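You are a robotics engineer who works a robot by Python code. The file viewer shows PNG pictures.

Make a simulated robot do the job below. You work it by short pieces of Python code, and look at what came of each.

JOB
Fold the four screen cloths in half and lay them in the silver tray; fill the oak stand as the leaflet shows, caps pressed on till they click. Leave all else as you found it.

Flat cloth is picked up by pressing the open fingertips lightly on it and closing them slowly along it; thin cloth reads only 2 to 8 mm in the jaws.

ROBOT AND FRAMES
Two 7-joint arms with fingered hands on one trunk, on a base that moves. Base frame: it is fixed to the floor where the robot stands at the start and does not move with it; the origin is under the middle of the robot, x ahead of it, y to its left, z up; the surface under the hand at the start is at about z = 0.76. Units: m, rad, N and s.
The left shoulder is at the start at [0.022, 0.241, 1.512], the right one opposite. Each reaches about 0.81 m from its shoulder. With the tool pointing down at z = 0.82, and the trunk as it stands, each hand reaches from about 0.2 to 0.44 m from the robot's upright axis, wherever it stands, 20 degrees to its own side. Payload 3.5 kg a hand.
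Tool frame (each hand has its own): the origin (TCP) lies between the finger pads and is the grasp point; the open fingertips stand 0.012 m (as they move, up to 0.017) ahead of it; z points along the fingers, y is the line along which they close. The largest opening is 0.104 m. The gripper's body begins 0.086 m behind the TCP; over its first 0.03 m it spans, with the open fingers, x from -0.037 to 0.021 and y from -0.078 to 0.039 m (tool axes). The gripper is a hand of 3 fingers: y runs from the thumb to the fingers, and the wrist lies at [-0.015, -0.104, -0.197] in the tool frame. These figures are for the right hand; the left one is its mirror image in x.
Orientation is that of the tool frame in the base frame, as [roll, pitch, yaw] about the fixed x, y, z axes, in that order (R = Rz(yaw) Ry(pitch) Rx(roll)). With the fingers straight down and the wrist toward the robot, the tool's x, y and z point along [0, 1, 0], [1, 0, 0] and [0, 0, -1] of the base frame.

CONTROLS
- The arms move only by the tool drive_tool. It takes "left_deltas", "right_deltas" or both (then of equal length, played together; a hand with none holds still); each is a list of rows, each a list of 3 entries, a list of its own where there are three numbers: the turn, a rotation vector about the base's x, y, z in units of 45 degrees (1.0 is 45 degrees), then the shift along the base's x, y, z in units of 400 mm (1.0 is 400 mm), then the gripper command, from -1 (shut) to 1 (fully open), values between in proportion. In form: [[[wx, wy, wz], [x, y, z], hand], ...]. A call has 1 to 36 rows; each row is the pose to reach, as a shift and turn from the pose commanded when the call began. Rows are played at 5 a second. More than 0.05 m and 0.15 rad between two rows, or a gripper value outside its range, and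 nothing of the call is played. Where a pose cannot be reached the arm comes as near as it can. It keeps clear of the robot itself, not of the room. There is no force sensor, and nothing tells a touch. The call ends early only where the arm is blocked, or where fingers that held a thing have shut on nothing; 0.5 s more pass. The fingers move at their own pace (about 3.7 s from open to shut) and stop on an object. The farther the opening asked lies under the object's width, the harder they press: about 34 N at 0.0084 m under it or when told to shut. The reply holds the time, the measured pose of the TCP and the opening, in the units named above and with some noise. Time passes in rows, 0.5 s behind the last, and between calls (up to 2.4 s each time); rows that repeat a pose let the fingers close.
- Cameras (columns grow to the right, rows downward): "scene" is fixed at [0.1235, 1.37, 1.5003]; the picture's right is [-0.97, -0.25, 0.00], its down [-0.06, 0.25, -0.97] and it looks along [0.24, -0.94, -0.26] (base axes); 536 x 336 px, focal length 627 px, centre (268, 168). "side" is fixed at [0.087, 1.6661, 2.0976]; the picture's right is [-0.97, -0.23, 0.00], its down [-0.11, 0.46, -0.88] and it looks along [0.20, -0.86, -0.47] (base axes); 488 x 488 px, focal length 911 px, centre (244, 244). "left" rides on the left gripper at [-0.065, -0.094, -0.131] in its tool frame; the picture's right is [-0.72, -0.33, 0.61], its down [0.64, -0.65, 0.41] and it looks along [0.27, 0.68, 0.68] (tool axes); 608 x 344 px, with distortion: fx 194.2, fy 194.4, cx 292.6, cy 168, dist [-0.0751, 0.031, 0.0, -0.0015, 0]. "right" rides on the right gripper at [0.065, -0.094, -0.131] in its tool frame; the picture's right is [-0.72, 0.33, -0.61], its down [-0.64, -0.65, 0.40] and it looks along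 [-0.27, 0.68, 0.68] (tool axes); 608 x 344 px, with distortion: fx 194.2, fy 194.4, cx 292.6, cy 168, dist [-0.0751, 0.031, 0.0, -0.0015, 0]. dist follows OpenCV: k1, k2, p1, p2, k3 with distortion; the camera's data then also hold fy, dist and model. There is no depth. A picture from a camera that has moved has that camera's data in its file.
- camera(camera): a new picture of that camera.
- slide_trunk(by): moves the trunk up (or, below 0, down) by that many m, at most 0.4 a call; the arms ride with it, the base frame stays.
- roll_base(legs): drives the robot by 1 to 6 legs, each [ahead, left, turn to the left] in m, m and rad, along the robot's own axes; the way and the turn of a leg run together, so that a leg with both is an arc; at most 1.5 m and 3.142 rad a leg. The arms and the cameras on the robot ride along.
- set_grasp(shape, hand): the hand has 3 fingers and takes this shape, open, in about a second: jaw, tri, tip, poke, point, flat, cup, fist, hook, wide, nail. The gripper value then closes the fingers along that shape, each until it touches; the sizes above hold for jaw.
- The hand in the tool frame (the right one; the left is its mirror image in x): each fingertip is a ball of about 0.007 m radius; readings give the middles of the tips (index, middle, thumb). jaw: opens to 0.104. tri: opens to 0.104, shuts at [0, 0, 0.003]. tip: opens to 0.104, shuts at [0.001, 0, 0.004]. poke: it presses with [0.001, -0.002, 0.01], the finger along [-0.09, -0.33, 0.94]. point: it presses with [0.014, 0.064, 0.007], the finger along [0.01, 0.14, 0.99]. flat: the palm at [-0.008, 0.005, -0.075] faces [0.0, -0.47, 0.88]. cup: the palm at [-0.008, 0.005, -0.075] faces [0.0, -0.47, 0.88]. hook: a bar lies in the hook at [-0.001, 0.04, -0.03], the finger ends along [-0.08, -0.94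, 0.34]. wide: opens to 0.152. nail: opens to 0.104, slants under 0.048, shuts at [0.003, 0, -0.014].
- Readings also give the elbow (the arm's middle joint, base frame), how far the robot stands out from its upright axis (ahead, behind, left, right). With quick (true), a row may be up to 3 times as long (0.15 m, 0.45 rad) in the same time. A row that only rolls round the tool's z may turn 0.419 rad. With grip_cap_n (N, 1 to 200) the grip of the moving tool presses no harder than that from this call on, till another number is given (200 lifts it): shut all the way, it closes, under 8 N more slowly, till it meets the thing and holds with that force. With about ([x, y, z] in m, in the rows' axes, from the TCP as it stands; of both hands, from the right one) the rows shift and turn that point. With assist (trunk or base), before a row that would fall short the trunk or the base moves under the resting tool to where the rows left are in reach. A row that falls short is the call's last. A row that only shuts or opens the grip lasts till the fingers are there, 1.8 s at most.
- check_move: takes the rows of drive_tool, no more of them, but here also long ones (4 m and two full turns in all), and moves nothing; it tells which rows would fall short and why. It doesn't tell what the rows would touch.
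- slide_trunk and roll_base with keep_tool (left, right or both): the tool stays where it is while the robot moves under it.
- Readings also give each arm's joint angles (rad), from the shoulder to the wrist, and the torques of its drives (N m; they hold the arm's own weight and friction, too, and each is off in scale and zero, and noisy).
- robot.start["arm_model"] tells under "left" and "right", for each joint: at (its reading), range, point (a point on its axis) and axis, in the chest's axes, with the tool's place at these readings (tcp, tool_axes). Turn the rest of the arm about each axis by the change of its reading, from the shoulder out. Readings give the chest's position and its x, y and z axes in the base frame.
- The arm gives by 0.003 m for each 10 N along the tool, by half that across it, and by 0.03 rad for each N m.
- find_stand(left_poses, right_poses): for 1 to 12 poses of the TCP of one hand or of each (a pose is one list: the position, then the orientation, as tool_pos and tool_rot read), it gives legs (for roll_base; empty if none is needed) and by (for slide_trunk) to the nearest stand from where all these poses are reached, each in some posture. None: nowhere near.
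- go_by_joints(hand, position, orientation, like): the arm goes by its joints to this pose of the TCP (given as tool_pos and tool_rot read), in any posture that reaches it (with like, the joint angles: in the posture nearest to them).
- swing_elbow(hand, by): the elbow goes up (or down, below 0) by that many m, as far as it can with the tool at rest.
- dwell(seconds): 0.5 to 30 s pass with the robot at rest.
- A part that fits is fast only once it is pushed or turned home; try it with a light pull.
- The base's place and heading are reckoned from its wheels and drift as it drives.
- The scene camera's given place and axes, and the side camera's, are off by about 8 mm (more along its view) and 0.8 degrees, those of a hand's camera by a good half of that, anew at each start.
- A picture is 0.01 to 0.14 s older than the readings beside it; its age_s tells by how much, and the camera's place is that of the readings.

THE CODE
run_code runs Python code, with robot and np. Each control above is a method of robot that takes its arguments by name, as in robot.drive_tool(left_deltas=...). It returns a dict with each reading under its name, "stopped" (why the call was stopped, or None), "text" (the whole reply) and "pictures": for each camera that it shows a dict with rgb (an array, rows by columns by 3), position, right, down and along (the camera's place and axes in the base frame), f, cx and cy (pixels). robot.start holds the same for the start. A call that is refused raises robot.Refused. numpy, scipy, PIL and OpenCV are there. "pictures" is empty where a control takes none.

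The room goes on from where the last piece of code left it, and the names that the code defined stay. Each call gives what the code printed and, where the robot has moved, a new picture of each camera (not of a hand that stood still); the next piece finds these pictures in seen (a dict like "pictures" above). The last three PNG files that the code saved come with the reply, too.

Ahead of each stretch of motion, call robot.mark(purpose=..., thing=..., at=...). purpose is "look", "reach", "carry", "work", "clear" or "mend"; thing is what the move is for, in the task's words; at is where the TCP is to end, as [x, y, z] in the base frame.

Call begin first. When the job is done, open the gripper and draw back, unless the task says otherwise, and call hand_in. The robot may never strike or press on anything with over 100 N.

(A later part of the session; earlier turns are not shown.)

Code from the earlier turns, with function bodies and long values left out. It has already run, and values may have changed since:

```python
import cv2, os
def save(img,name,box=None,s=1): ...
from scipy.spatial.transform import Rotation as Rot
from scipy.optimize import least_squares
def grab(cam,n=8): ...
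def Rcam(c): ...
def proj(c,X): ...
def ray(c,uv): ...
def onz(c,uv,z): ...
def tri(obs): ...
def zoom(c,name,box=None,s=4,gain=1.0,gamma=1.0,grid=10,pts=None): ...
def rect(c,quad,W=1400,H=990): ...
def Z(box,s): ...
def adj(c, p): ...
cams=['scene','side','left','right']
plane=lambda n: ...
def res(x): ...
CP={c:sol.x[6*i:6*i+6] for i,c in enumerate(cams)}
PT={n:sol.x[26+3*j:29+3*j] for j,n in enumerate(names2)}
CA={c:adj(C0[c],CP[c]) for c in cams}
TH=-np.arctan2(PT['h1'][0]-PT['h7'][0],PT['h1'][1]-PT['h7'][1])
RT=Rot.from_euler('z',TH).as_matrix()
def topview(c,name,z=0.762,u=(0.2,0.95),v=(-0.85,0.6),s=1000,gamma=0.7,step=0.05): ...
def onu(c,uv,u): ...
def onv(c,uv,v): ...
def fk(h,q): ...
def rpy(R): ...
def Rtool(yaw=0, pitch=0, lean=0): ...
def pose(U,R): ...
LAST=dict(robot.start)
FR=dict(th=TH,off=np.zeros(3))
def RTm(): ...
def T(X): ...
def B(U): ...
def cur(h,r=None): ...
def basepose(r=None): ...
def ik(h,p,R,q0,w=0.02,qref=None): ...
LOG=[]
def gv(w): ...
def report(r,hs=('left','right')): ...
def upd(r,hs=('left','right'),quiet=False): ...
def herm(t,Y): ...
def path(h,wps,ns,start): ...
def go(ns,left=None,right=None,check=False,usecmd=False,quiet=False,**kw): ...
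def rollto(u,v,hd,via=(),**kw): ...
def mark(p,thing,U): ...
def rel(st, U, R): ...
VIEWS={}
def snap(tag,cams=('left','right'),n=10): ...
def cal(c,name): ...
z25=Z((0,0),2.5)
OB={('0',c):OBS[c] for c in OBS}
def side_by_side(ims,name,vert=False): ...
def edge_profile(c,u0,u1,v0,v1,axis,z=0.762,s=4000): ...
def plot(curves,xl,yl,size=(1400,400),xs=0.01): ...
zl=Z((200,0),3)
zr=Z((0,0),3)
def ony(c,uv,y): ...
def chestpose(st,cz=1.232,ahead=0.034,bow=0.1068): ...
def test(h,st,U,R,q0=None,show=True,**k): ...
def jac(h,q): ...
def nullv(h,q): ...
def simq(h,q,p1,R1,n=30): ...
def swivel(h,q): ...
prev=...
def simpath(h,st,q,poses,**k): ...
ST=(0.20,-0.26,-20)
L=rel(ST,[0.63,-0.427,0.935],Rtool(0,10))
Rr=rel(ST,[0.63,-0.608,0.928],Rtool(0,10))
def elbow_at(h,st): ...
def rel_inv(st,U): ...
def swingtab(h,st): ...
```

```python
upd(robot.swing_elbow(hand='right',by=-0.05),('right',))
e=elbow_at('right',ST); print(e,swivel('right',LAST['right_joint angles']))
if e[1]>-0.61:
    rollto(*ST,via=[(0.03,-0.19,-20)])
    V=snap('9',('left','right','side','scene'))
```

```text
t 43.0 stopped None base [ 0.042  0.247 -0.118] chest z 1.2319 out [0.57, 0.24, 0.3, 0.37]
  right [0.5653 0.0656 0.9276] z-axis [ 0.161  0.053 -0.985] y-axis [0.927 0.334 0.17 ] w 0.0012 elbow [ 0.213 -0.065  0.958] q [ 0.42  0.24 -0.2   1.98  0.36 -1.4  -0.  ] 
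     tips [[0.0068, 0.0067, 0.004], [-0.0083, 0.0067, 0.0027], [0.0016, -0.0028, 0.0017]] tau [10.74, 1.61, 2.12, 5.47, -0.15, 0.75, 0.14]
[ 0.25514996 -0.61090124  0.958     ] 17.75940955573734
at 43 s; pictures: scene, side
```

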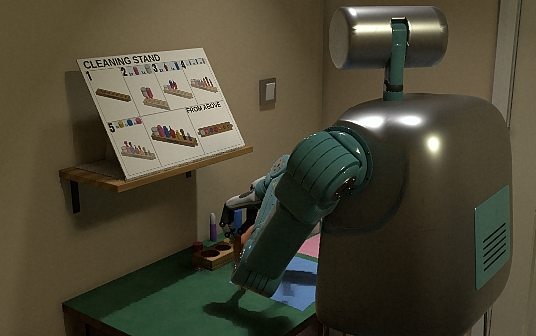

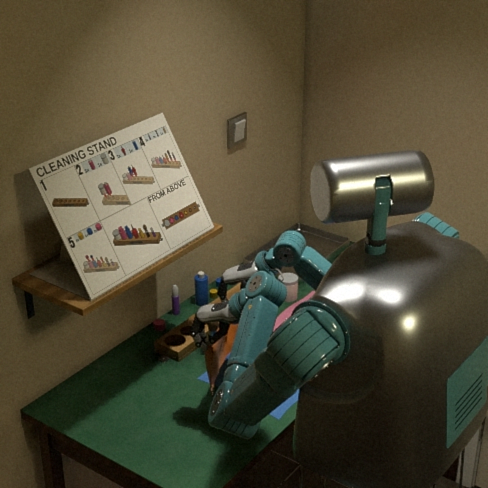

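```python
rollto(0.04,-0.19,-20)
V=snap('9',('left','right','side','scene'))
zoom(V['left'],'a.png',None,2.5,gamma=0.5,grid=20)
zoom(V['right'],'b.png',None,2.5,gamma=0.5,grid=20)
```

```text
t 47.9 stopped None base [  0.038  -0.179 -19.312] chest z 1.2319 out [0.57, 0.24, 0.3, 0.37]
  left [ 0.4744 -0.3413  0.9351] z-axis [ 0.177  0.002 -0.984] y-axis [0.984 0.009 0.177] w 0.0019 elbow [ 0.323 -0.077  0.987] q [ 0.68 -0.08 -1.01  1.79 -0.39 -1.94  1.16] 
     tips [[-0.0074, 0.0086, 0.0039], [0.0097, 0.0034, 0.0024], [-0.0014, 0.0009, 0.0002]] tau [11.65, -2.62, 3.39, 4.5, -0.71, 0.18, -0.04]
  right [ 0.4767 -0.522   0.9279] z-axis [ 0.17  -0.004 -0.985] y-axis [0.985 0.009 0.17 ] w 0.0012 elbow [ 0.102 -0.529  0.958] q [ 0.42  0.25 -0.2   1.98  0.36 -1.4  -0.  ] 
     tips [[0.0068, 0.0067, 0.004], [-0.0083, 0.0067, 0.0027], [0.0016, -0.0028, 0.0017]] tau [9.72, 1.63, 2.81, 5.39, -0.07, 0.8, 0.05]
at 49 s; pictures: scene, right, left, side, a.png, b.png
```

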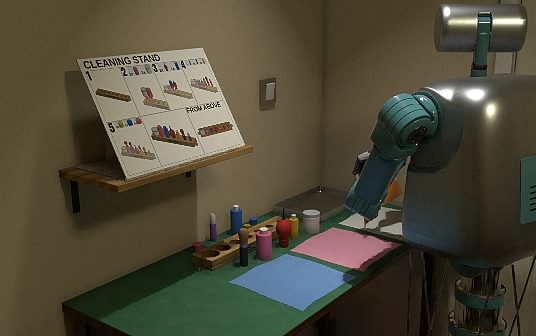

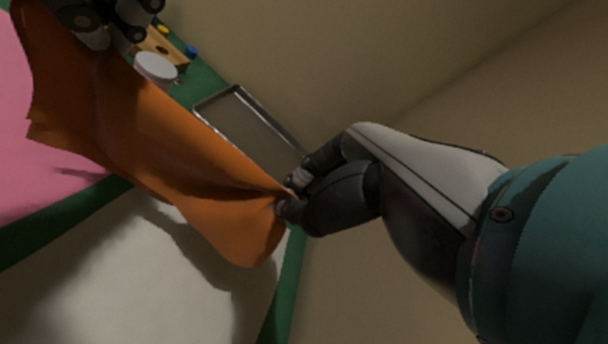

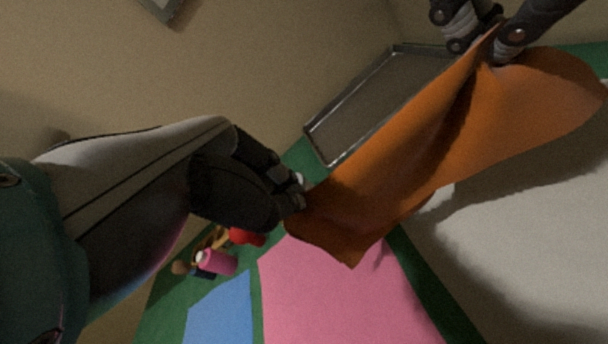

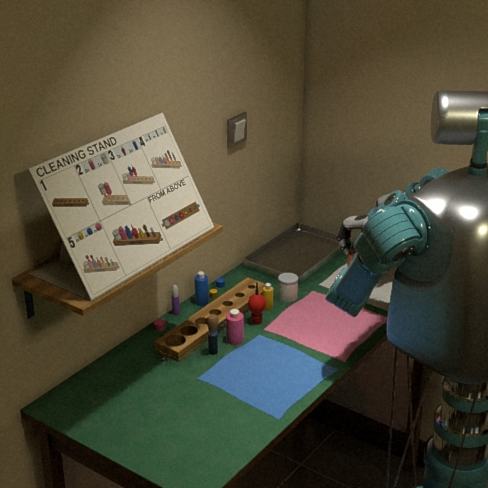

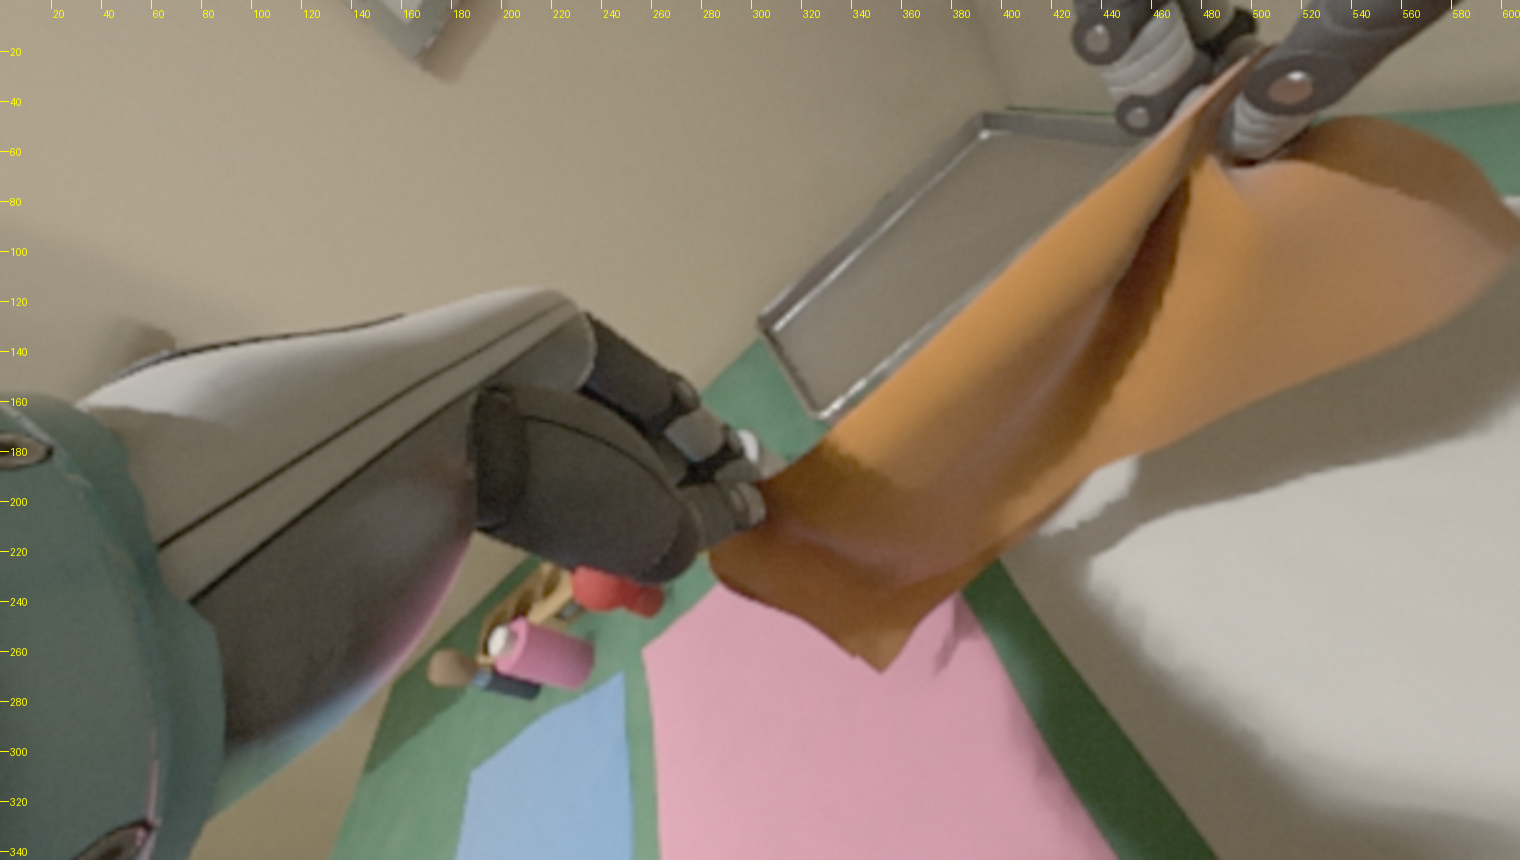

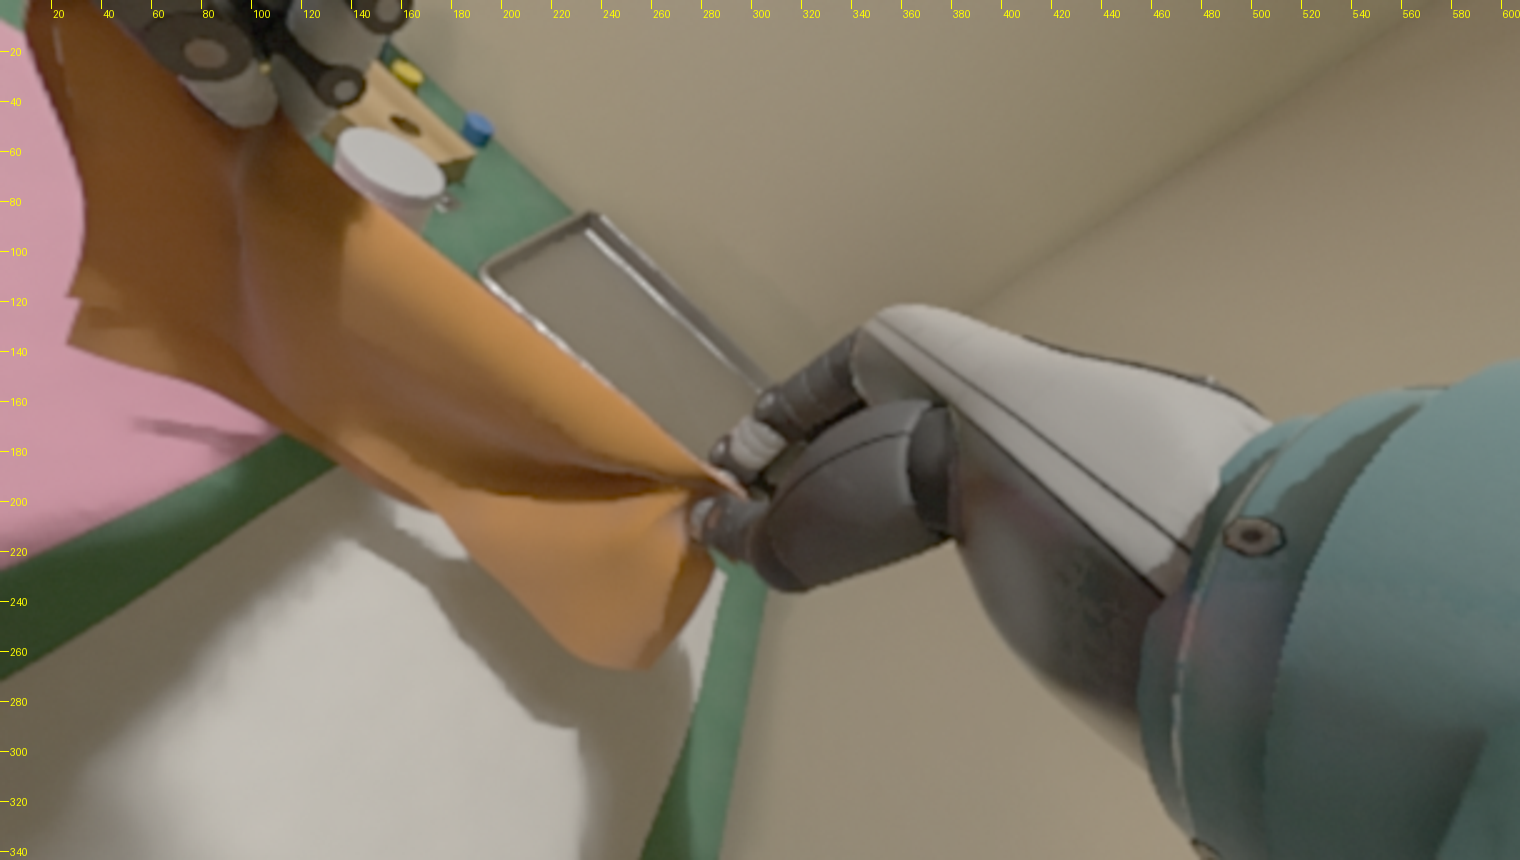

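```python
OB[('9','left')]={k:z25(*v) for k,v in dict(pFL=(643,650),bFR=(623,671),bFL=(471,772),pinkT=(500,641),rBL=(758,322),rBR=(980,112),rFL=(820,421)).items()}
OB[('9','right')]={k:z25(*v) for k,v in dict(h7=(405,126),capY=(407,72),jarT=(390,161),rBL=(592,210),rFL=(478,272),sRB=(476,155)).items()}
OB[('0','side')].update(rBL=(242.8,258.5),rBR=(297,222),rFR=(349.8,238.7))
def corner(c,uv,w=4):
    g=(c['f32'][...,0]-c['f32'][...,1]+0.5*c['f32'][...,2]).astype(np.float32)
    return tuple(cv2.cornerSubPix(g,np.float32([[uv]]),(w,w),(-1,-1),(3,50,0.01))[0,0].astype(float))
OB[('3','left')]=dict(oFR=corner(VIEWS['3']['left'],(412,60)))
OB[('3','right')]=dict(oFL=corner(VIEWS['3']['right'],(156,49)))
OB[('5','right')]={}
print(OB[('3','left')],OB[('3','right')])
STAND={'0':0,'1':0,'2':1,'3':1,'4':1,'5':1,'9':2}
def drifted(c,d,r):
    # d: dx,dy,dtheta about the robot's place, taking odometry to the true frame
    o=np.array([*r['robot x, y, heading'][:2],0]); Rz=Rot.from_euler('z',d[2]).as_matrix(); q=dict(c)
    q['position']=Rz@(np.array(c['position'])-o)+o+[d[0],d[1],0]
    for k in('right','down','along'): q[k]=Rz@np.array(c[k])
    return q
DR={}
def BA(zt_prior=(0.7612,0.0006),show=True):
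    global CP,PT,DR
    cnt={}
    for k,o in OB.items():
        for n in o: cnt[n]=cnt.get(n,0)+1
    nm=[n for n in cnt if cnt[n]>1 or plane(n)]; ix={n:i for i,n in enumerate(nm)}
    sts=sorted({STAND[t] for t,c in OB if OB[(t,c)]}-{0})
    def cam(t,c,x):
        cc=adj(VIEWS[t][c],x[6*cams.index(c):6*cams.index(c)+6]); s=STAND[t]
        if s and c in('left','right'): j=27+3*sts.index(s); cc=drifted(cc,x[j:j+3],VIEWS[t][c]['read'])
        return cc
    n0=27+3*len(sts)
    x0=np.r_[np.concatenate([CP[c] for c in cams]),0.7612,0.792,0.786,np.concatenate([DR.get(s,np.zeros(3)) for s in sts])]
    X0=[PT[n] if n in PT else (tri([(cam(t,c,x0),o[n]) for (t,c),o in OB.items() if n in o])[0] if cnt[n]>1 else [onz(cam(t,c,x0),o[n],0.761) for (t,c),o in OB.items() if n in o][0]) for n in nm]
    def res(x,detail=False):
        X=x[n0:].reshape(-1,3); r=[]
        for (t,c),o in OB.items():
            ns=[n for n in o if n in ix]
            if not ns: continue
            e=proj(cam(t,c,x),X[[ix[n] for n in ns]])-np.array([o[n] for n in ns]); r+=list((e/0.35).ravel())
            if detail: print(t,c,'rms %.2f'%np.sqrt((e**2).mean()),{n:e[i].round(1).tolist() for i,n in enumerate(ns) if np.abs(e[i]).max()>0.7})
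        for i in range(4):
            k=1 if i<2 else 0.55; r+=list(x[6*i:6*i+3]/(np.radians(0.55)*k))+list(x[6*i+3:6*i+6]/(0.006*k))
        r+=list((x[27:n0].reshape(-1,3)/[0.03,0.03,0.03]).ravel())
        for n in nm:
            if plane(n): r.append((X[ix[n],2]-x[24])/0.0007)
            if n[0] in 'hs': r.append((X[ix[n],2]-x[25])/0.0003)
            if n[0]=='r' and len(n)==3: r.append((X[ix[n],2]-x[26])/0.001)
        r.append((x[24]-zt_prior[0])/zt_prior[1]); return np.array(r)
    s=least_squares(res,np.r_[x0,np.ravel(X0)],loss='soft_l1',x_scale=1e-3,max_nfev=25); x=s.x
    CP={c:x[6*i:6*i+6] for i,c in enumerate(cams)}; PT.update({n:x[n0+3*i:n0+3*i+3] for n,i in ix.items()}); DR={st:x[27+3*i:30+3*i] for i,st in enumerate(sts)}
    if show:
        res(x,True)
        for c in cams: print(c,np.degrees(CP[c][:3]).round(2),(CP[c][3:]*1000).round(1))
        print('z',x[24:27].round(4),{k:(v*[1000,1000,57.3]).round(2) for k,v in DR.items()})
T0=lambda X: np.array(X)@RT
B0=lambda U: np.array(U)@RT.T
def setframe(d,r):
    # table frame in odometry, given the drift d at the stand of reading r
    o=np.array([*r['robot x, y, heading'][:2],0]); Rz=Rot.from_euler('z',-d[2]).as_matrix()
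    FR['th']=TH-d[2]; FR['off']=Rz@(-o-[d[0],d[1],0])+o
BA()
for n in ['rBL','rBR','rFL','h1','h7','jarT','tBL','bFL','bFR','bNL','bNR','pFL','pFR','pNL','pNR','wFL']: print(n,T0(PT[n]).round(4))
setframe(DR[2],LAST); print(basepose())
cl=cal(V['left'],'left'); cr=cal(V['right'],'right')
for c,uvs in ((cl,[z25(965,0),z25(1007,107)]),(cr,[z25(975,305),z25(1200,155),z25(1420,15)])):
    for uv in uvs: print([onu(c,uv,u).round(3) for u in (0.85,0.86,0.87)])
print([T(onz(cl,z25(*p),0.76)).round(3) for p in [(1007,107),(1400,110),(1500,102)]],[T(onz(cr,z25(*p),0.76)).round(3) for p in [(765,600),(720,855),(570,212)]])
```

```text
{'oFR': (np.float64(411.2784729003906), np.float64(58.849029541015625))} {'oFL': (np.float64(154.7073516845703), np.float64(47.875160217285156))}
0 side rms 0.16 {}
0 scene rms 0.20 {}
0 left rms 0.16 {}
0 right rms 0.30 {}
1 left rms 0.29 {}
1 right rms 0.26 {}
2 left rms 0.28 {}
2 right rms 0.27 {}
9 left rms 0.36 {}
9 right rms 0.26 {}
3 left rms 0.21 {}
3 right rms 0.14 {}
scene [ 0.49 -0.21 -0.33] [ -0.3   3.4 -13.8]
side [-0.15 -0.07  0.01] [-2.5 -3.2 -1.6]
left [0.17 0.1  0.04] [3.6 1.5 3.6]
right [-0.15 -0.37 -0.02] [ 3.3  1.1 -3.2]
z [0.7612 0.7927 0.7887] {1: array([-0.52, -0.05, -0.4 ]), 2: array([-3.18, -1.85, -0.71])}
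rBL [ 0.8348 -0.3617  0.7887]
rBR [ 0.8364 -0.6614  0.7886]
rFL [ 0.6446 -0.3628  0.7888]
h1 [0.7167 0.0967 0.7927]
h7 [ 0.7168 -0.2387  0.7925]
jarT [ 0.6287 -0.2927  0.8262]
tBL [0.8549 0.4969 0.7602]
bFL [0.5969 0.158  0.7612]
bFR [ 0.5858 -0.0909  0.7613]
bNL [0.3441 0.1713 0.7614]
bNR [ 0.3335 -0.0777  0.7608]
pFL [ 0.5902 -0.1174  0.7614]
pFR [ 0.5929 -0.3703  0.7612]
pNL [ 0.3377 -0.1168  0.7611]
pNR [ 0.3392 -0.367   0.7613]
wFL [ 0.5955 -0.4083  0.7613]
[  0.03598794  -0.18175502 -20.02133212]
[array([ 0.85 , -0.696,  0.873]), array([ 0.86 , -0.701,  0.869]), array([ 0.87 , -0.707,  0.866])]
[array([ 0.85 , -0.695,  0.764]), array([ 0.86 , -0.701,  0.759]), array([ 0.87 , -0.707,  0.753])]
[array([ 0.85 , -0.702,  1.005]), array([ 0.86 , -0.706,  1.005]), array([ 0.87 , -0.711,  1.004])]
[array([ 0.85 , -0.705,  1.202]), array([ 0.86 , -0.709,  1.205]), array([ 0.87 , -0.714,  1.208])]
[array([ 0.85 , -0.708,  1.302]), array([ 0.86 , -0.713,  1.307]), array([ 0.87 , -0.718,  1.313])]
[array([ 0.857, -0.698,  0.76 ]), array([ 0.571, -0.702,  0.76 ]), array([ 0.544, -0.702,  0.76 ])] [array([ 0.595, -0.7  ,  0.76 ]), array([ 0.42 , -0.702,  0.76 ]), array([ 0.853, -0.34 ,  0.76 ])]
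at 49 s; pictures: none, as the robot has not moved
```

```python
rollto(0.21,-0.245,-20)
V=snap('10',('left','right','side','scene'))
cl=cal(V['left'],'left'); cr=cal(V['right'],'right')
side_by_side([topview(cal(V[h],h),None,z=0.7887,u=(0.52,0.9),v=(-0.72,-0.22),s=1500,gamma=0.5) for h in ('left','right')],'a.png')
zoom(V['side'],'b.png',(220,170,380,310),7,gamma=0.55)
zoom(V['scene'],'c.png',(250,130,400,250),7,gamma=0.55)
```

```text
t 50.7 stopped None base [  0.208  -0.246 -20.193] chest z 1.2319 out [0.57, 0.24, 0.3, 0.37]
  left [ 0.6393 -0.4117  0.9349] z-axis [ 0.177 -0.001 -0.984] y-axis [ 0.984 -0.003  0.177] w 0.0019 elbow [ 0.491 -0.146  0.987] q [ 0.68 -0.08 -1.01  1.79 -0.39 -1.94  1.16] 
     tips [[-0.0074, 0.0086, 0.0039], [0.0097, 0.0034, 0.0024], [-0.0014, 0.0009, 0.0002]] tau [11.74, -2.65, 3.38, 4.58, -0.72, 0.16, -0.08]
  right [ 0.6397 -0.5924  0.9274] z-axis [ 0.171 -0.005 -0.985] y-axis [ 0.985 -0.001  0.171] w 0.0012 elbow [ 0.264 -0.596  0.958] q [ 0.42  0.25 -0.2   1.98  0.36 -1.4  -0.  ] 
     tips [[0.0068, 0.0067, 0.004], [-0.0083, 0.0067, 0.0027], [0.0016, -0.0028, 0.0017]] tau [10.39, 1.32, 2.55, 5.27, -0.08, 0.71, 0.08]
at 52 s; pictures: scene, right, left, side, a.png, b.png, c.png
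```

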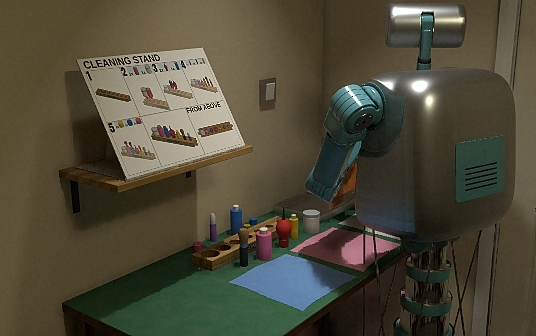

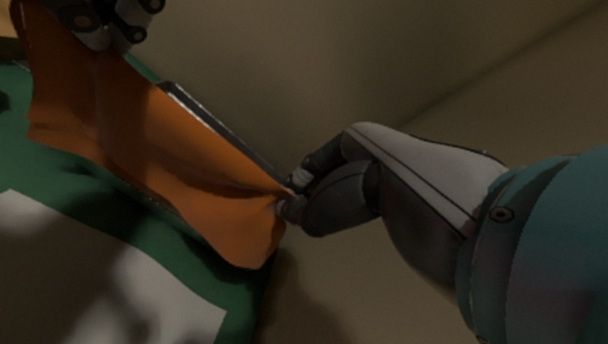

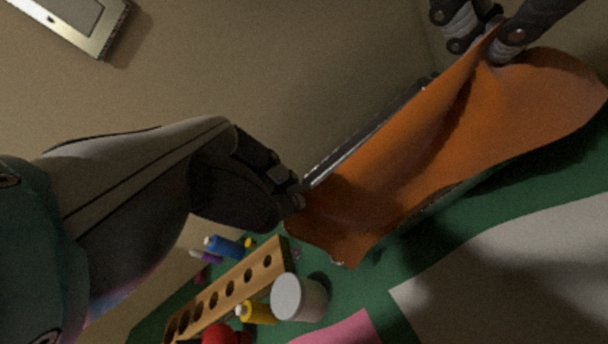

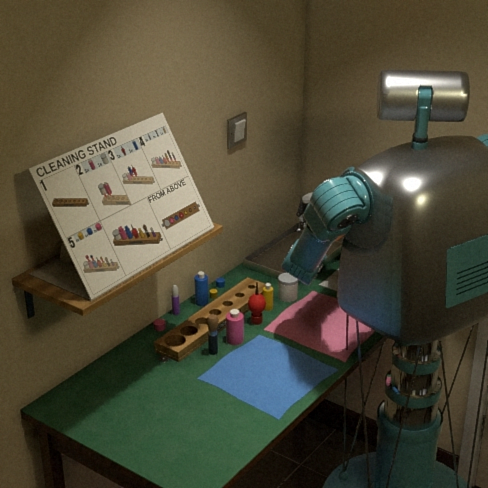

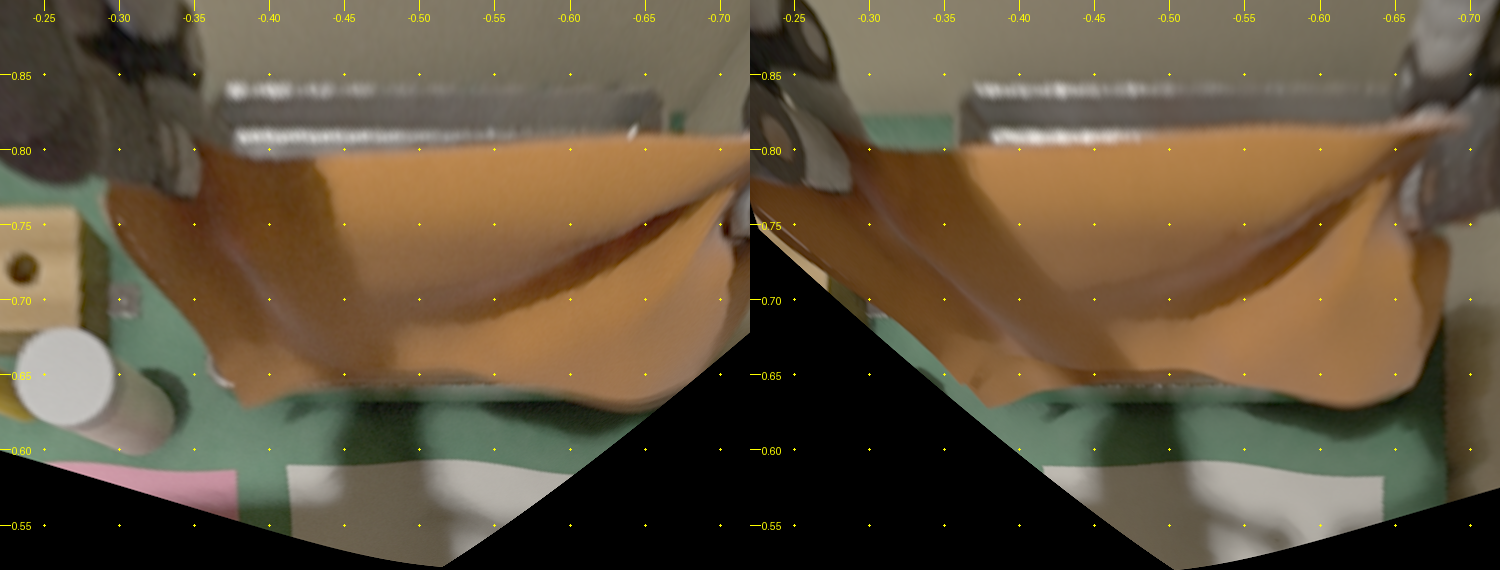

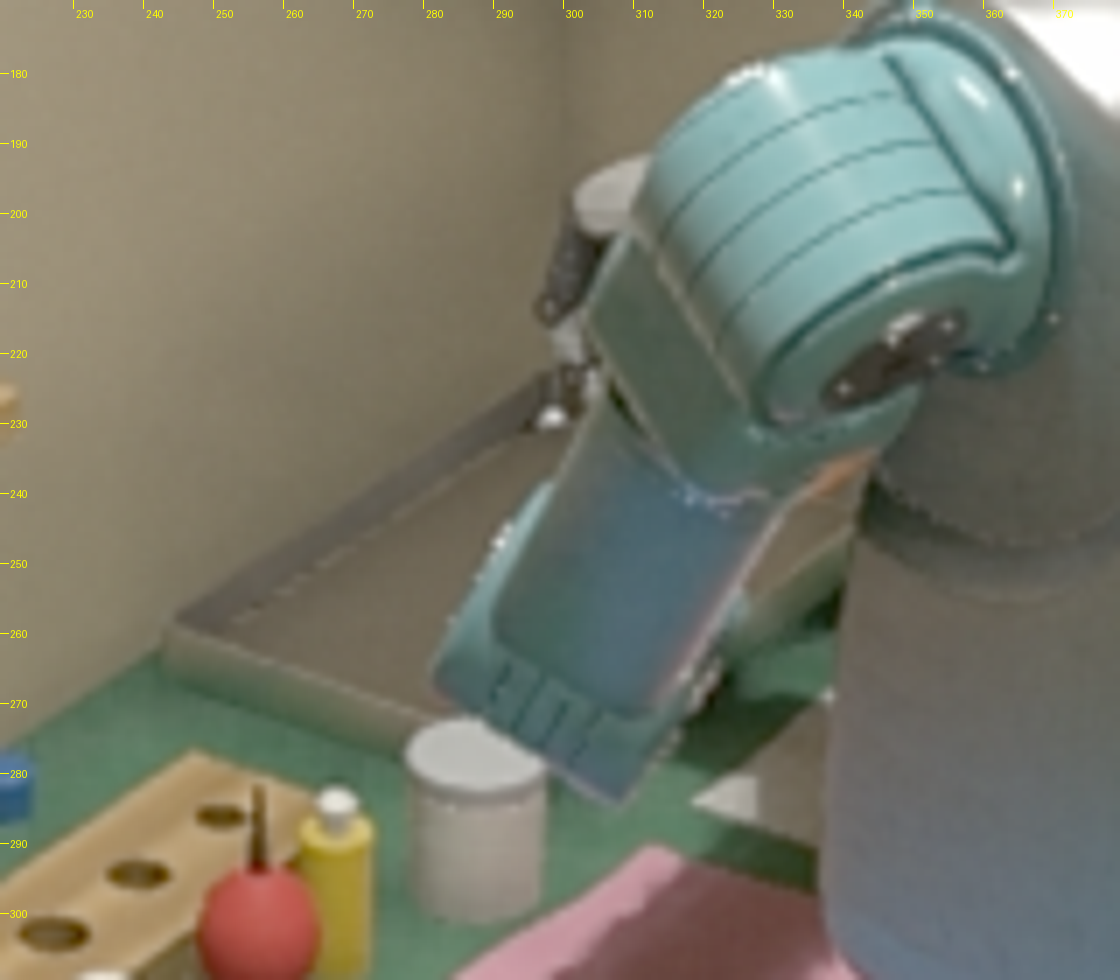

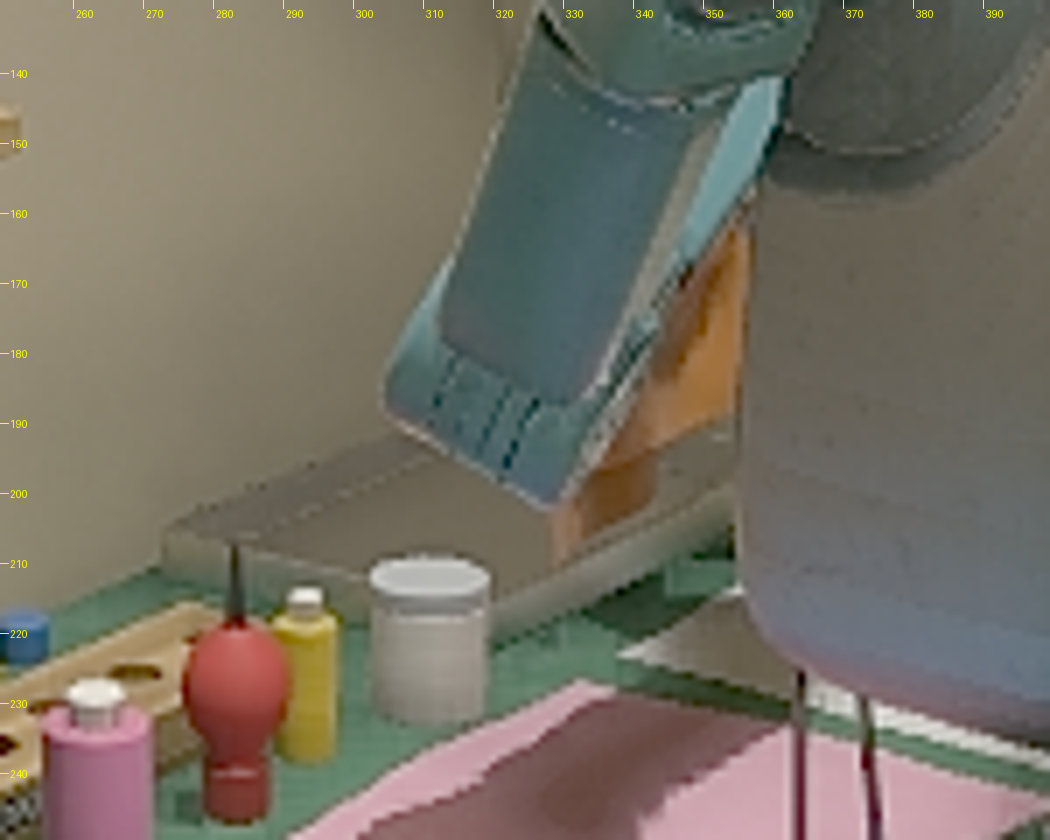

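```python
def both(pts,vl,vr,dzr=0.0,w=0.0):
    return dict(left=[([u,vl,z],Rtool(0,p),w) for u,z,p in pts],right=[([u,vr,z+dzr],Rtool(0,p),w) for u,z,p in pts])
r=go([5,5],**both([(0.685,0.915,10),(0.706,0.868,10)],-0.423,-0.604,-0.007))
V=snap('11',('left','right','side','scene'))
zoom(V['left'],'a.png',(200,0,608,344),3,gamma=0.45,grid=20)
zoom(V['right'],'b.png',(0,0,400,344),3,gamma=0.45,grid=20)
```

```text
t 54.8 stopped None base [  0.209  -0.246 -20.193] chest z 1.2317 out [0.64, 0.24, 0.3, 0.36]
  left [ 0.7064 -0.4231  0.8685] z-axis [ 0.177 -0.001 -0.984] y-axis [ 0.984 -0.003  0.177] w 0.0019 elbow [ 0.527 -0.133  1.007] q [ 0.81  0.   -1.09  1.47 -0.2  -1.65  1.35] 
     tips [[-0.0074, 0.0086, 0.0039], [0.0097, 0.0034, 0.0024], [-0.0014, 0.0009, 0.0002]] tau [13.73, -2.3, 4.15, 4.23, -0.89, 0.1, 0.0]
  right [ 0.706  -0.6041  0.8611] z-axis [ 0.174  0.    -0.985] y-axis [0.985 0.001 0.174] w 0.0012 elbow [ 0.298 -0.598  0.972] q [ 0.54  0.22 -0.3   1.56  0.38 -1.08 -0.04] 
     tips [[0.0068, 0.0067, 0.004], [-0.0083, 0.0067, 0.0027], [0.0016, -0.0028, 0.0017]] tau [11.74, 0.64, 2.97, 6.21, -0.04, 0.76, 0.09]
at 57 s; pictures: scene, right, left, side, a.png, b.png
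```

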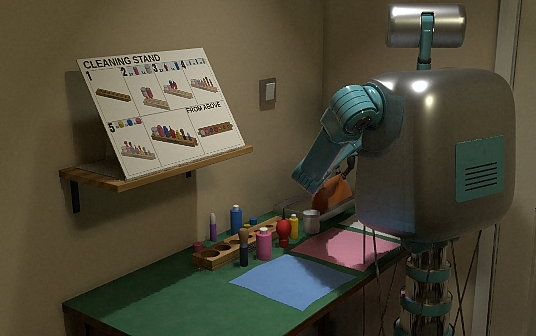

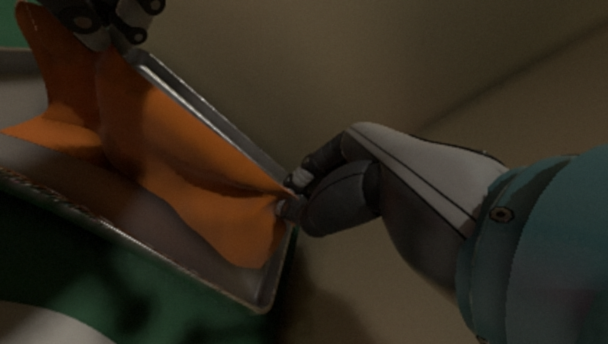

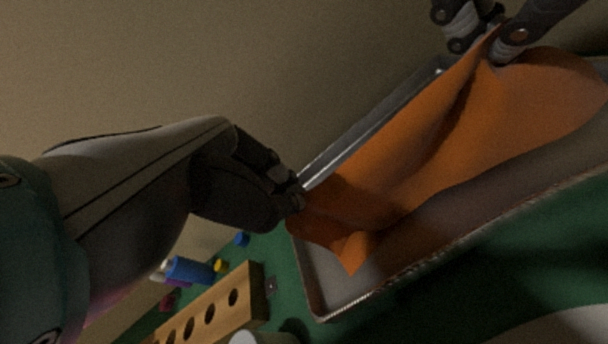

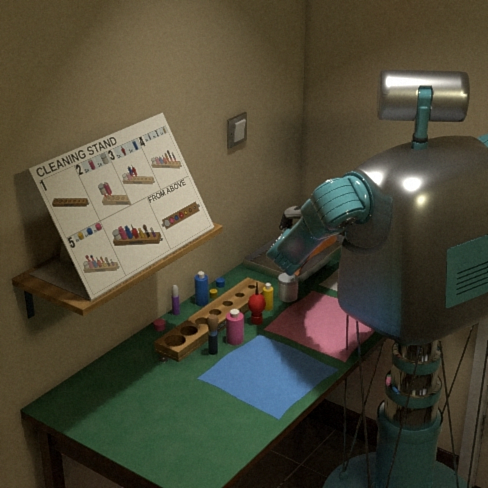

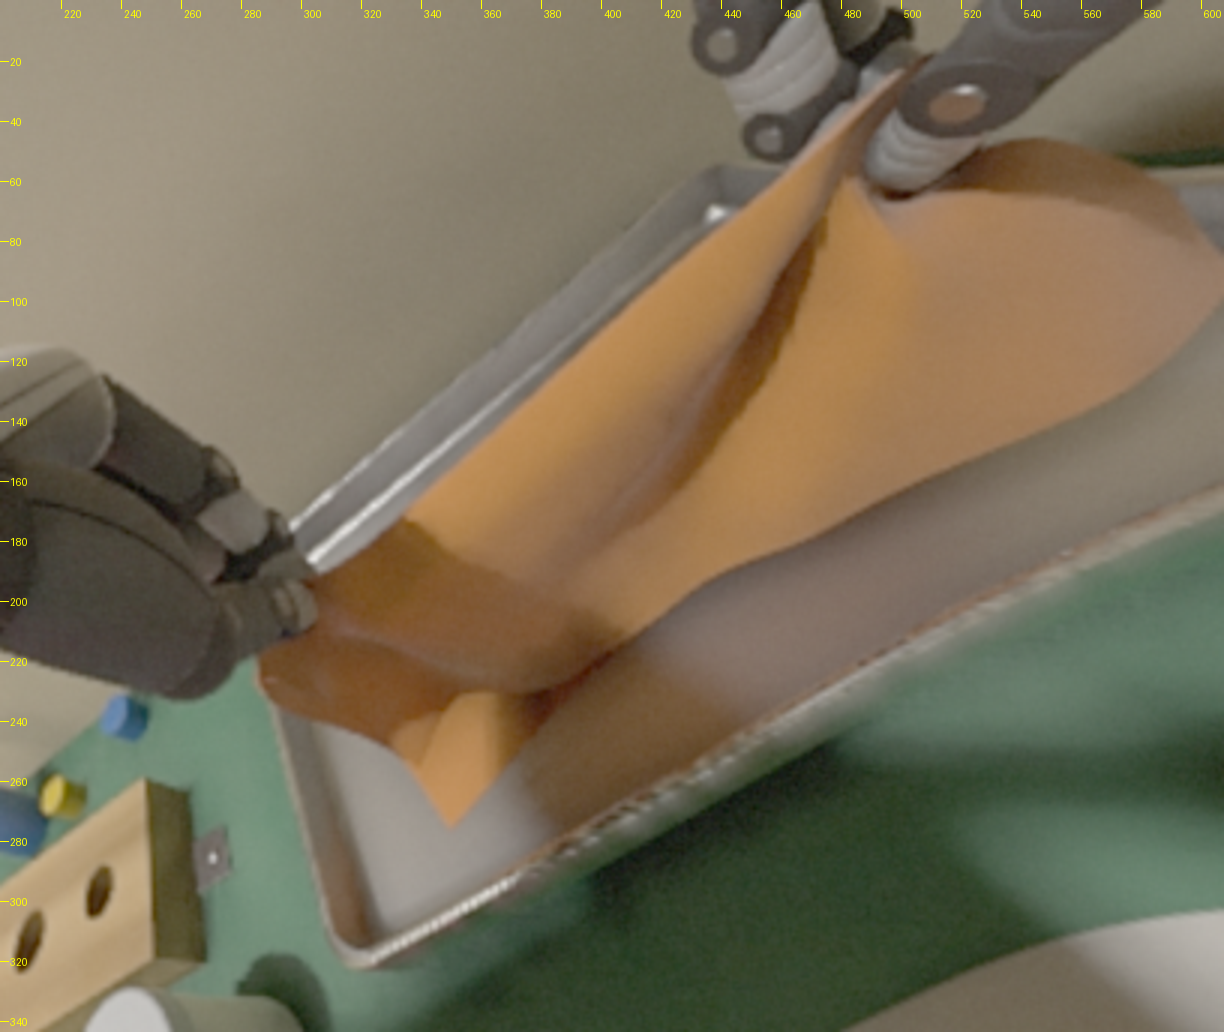

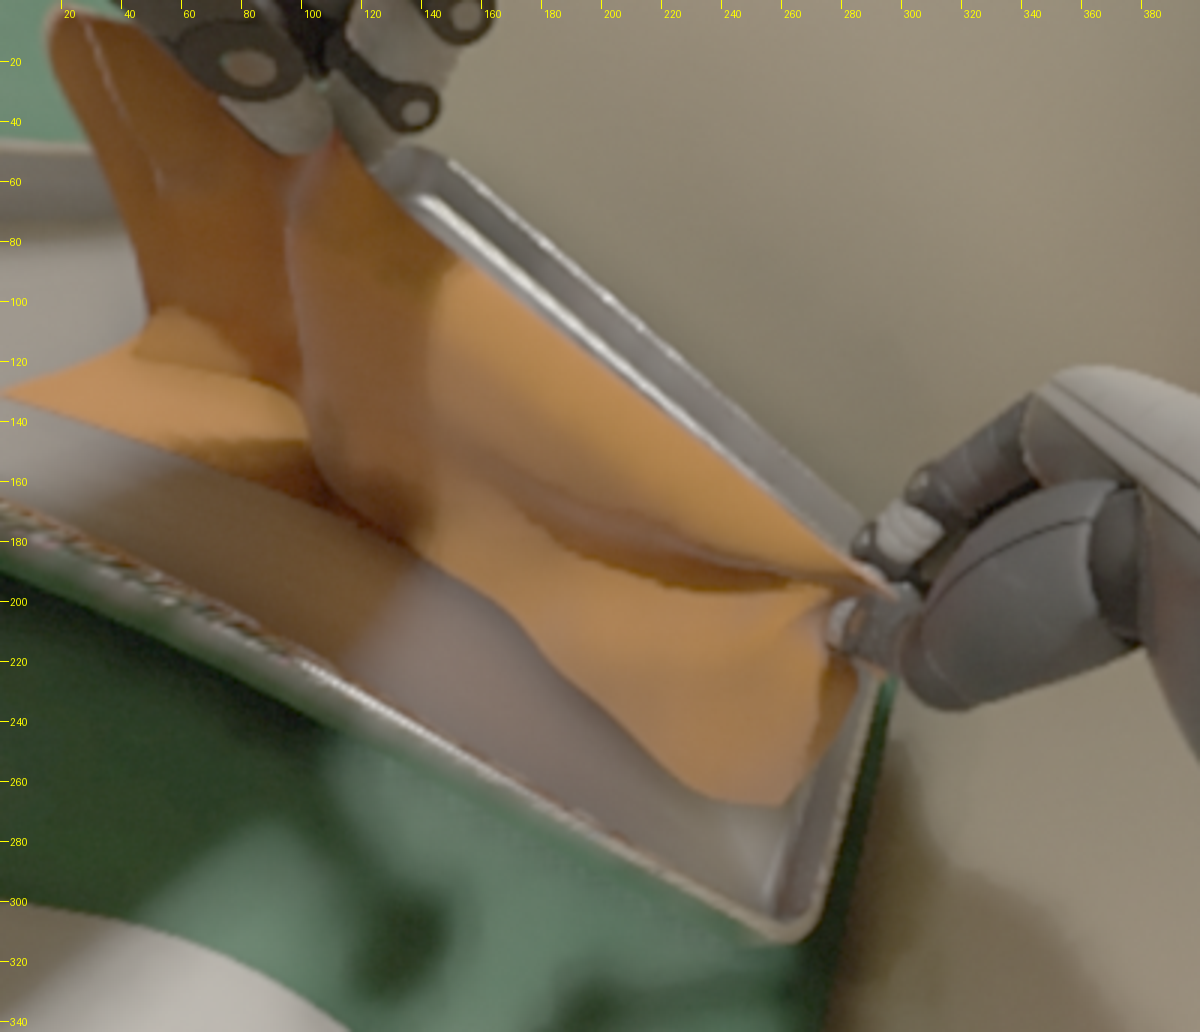

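```python
zoom(V['side'],'a.png',(260,190,360,290),10,gamma=0.55)
zoom(V['scene'],'b.png',(280,140,380,240),10,gamma=0.55)
cl=cal(V['left'],'left'); cr=cal(V['right'],'right')
for n,a,b in [('nearL',(410,770),(130,345)),('farL',(451,826),(2,393))]:
    X,r=tri([(cl,zl(*a)),(cr,zr(*b))]); print(n,T(X).round(4),r)
for v in (-0.42,-0.5,-0.62): print([proj(CA['scene'],B0([u,v,0.765]))[0].round(0) for u in (0.66,0.70,0.74,0.78)])
```

```text
nearL [ 0.6991 -0.3997  0.7669] [array([-0. , -0.1]), array([-0.1,  0.1])]
farL [ 0.672  -0.4073  0.7701] [array([0.1, 0.2]), array([ 0.6, -0.2])]
[array([324., 217.]), array([314., 215.]), array([304., 212.]), array([295., 210.])]
[array([336., 211.]), array([326., 209.]), array([317., 206.]), array([308., 204.])]
[array([353., 202.]), array([344., 200.]), array([334., 198.]), array([325., 196.])]
at 57 s; pictures: a.png, b.png
```

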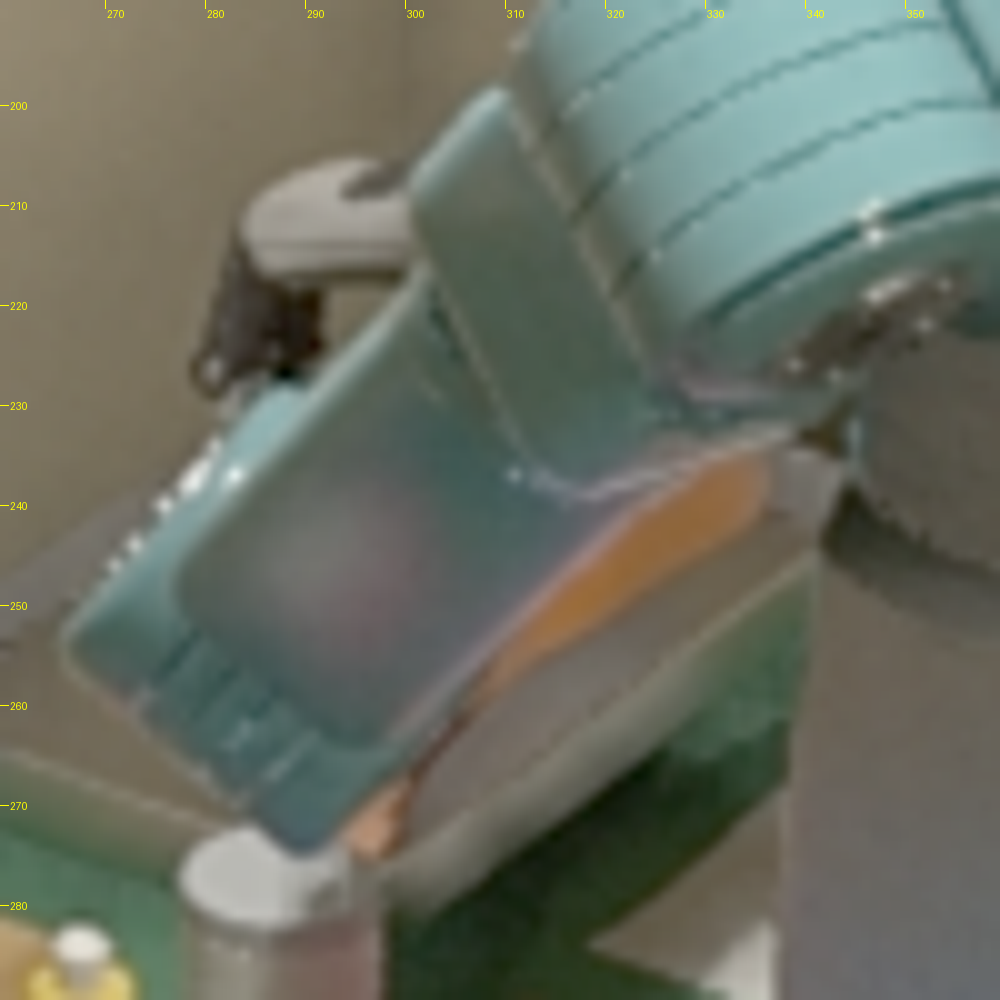

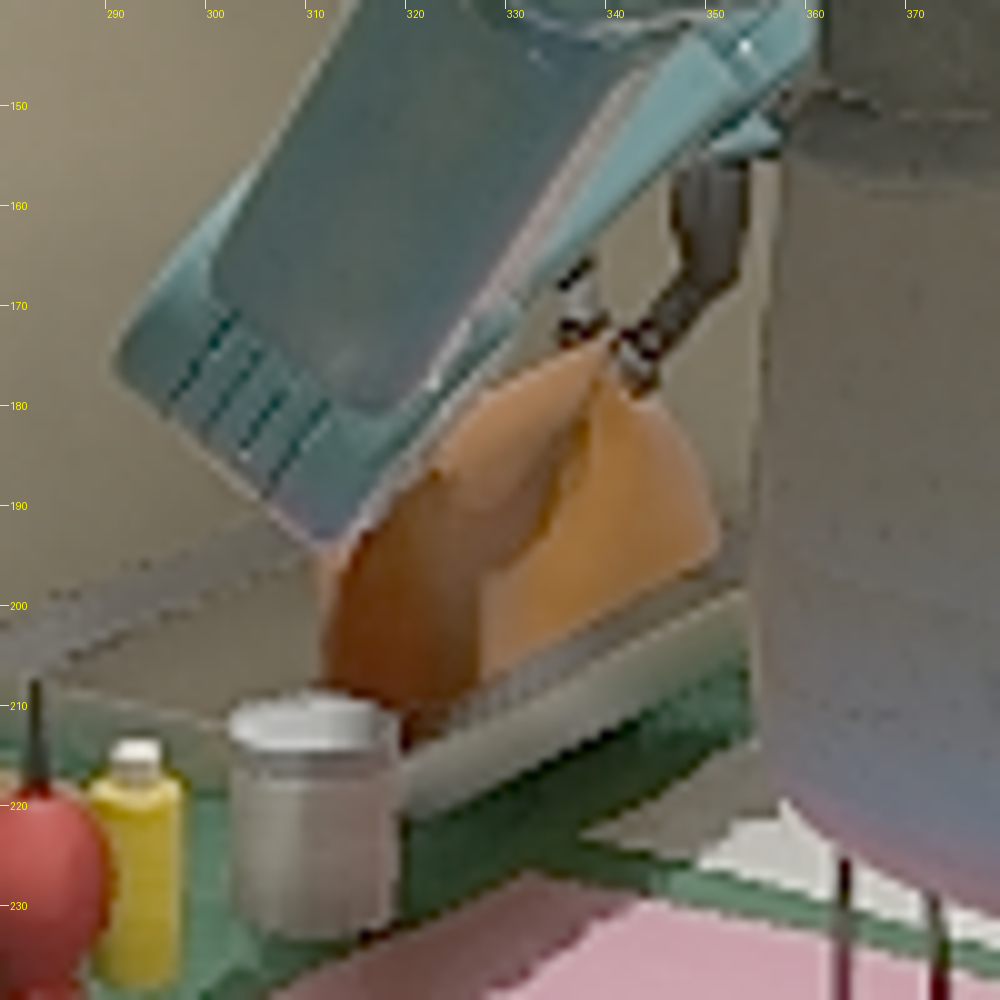

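```python
r=go([3,3,4],**both([(0.75,0.852,12),(0.79,0.828,15),(0.812,0.803,17)],-0.423,-0.604,-0.002))
V=snap('12',('left','right','side','scene'))
zoom(V['left'],'a.png',(200,0,608,344),3,gamma=0.45,grid=20)
zoom(V['right'],'b.png',(0,0,400,344),3,gamma=0.45,grid=20)
side_by_side([topview(cal(V[h],h),None,z=0.766,u=(0.6,0.9),v=(-0.70,-0.32),s=1900,gamma=0.5) for h in ('left','right')],'c.png')
```

```text
t 61.6 stopped None base [  0.209  -0.246 -20.193] chest z 1.2315 out [0.73, 0.24, 0.3, 0.33]
  left [ 0.8116 -0.4231  0.8026] z-axis [ 0.284  0.    -0.959] y-axis [0.959 0.007 0.284] w 0.0019 elbow [ 0.547 -0.163  1.041] q [ 0.97 -0.06 -1.24  0.86 -0.16 -1.18  1.55] 
     tips [[-0.0074, 0.0086, 0.0039], [0.0097, 0.0034, 0.0024], [-0.0014, 0.0009, 0.0002]] tau [16.94, -1.78, 3.83, 3.27, -0.75, -0.06, -0.03]
  right [ 0.8125 -0.6039  0.8013] z-axis [ 0.287  0.003 -0.958] y-axis [0.958 0.002 0.287] w 0.0012 elbow [ 0.387 -0.587  1.031] q [ 0.88  0.11 -0.56  0.73  0.59 -0.48 -0.16] 
     tips [[0.0068, 0.0067, 0.004], [-0.0083, 0.0067, 0.0027], [0.0016, -0.0028, 0.0017]] tau [16.05, -0.33, 2.37, 5.27, 0.11, 0.93, 0.06]
at 64 s; pictures: scene, right, left, side, a.png, b.png, c.png
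```

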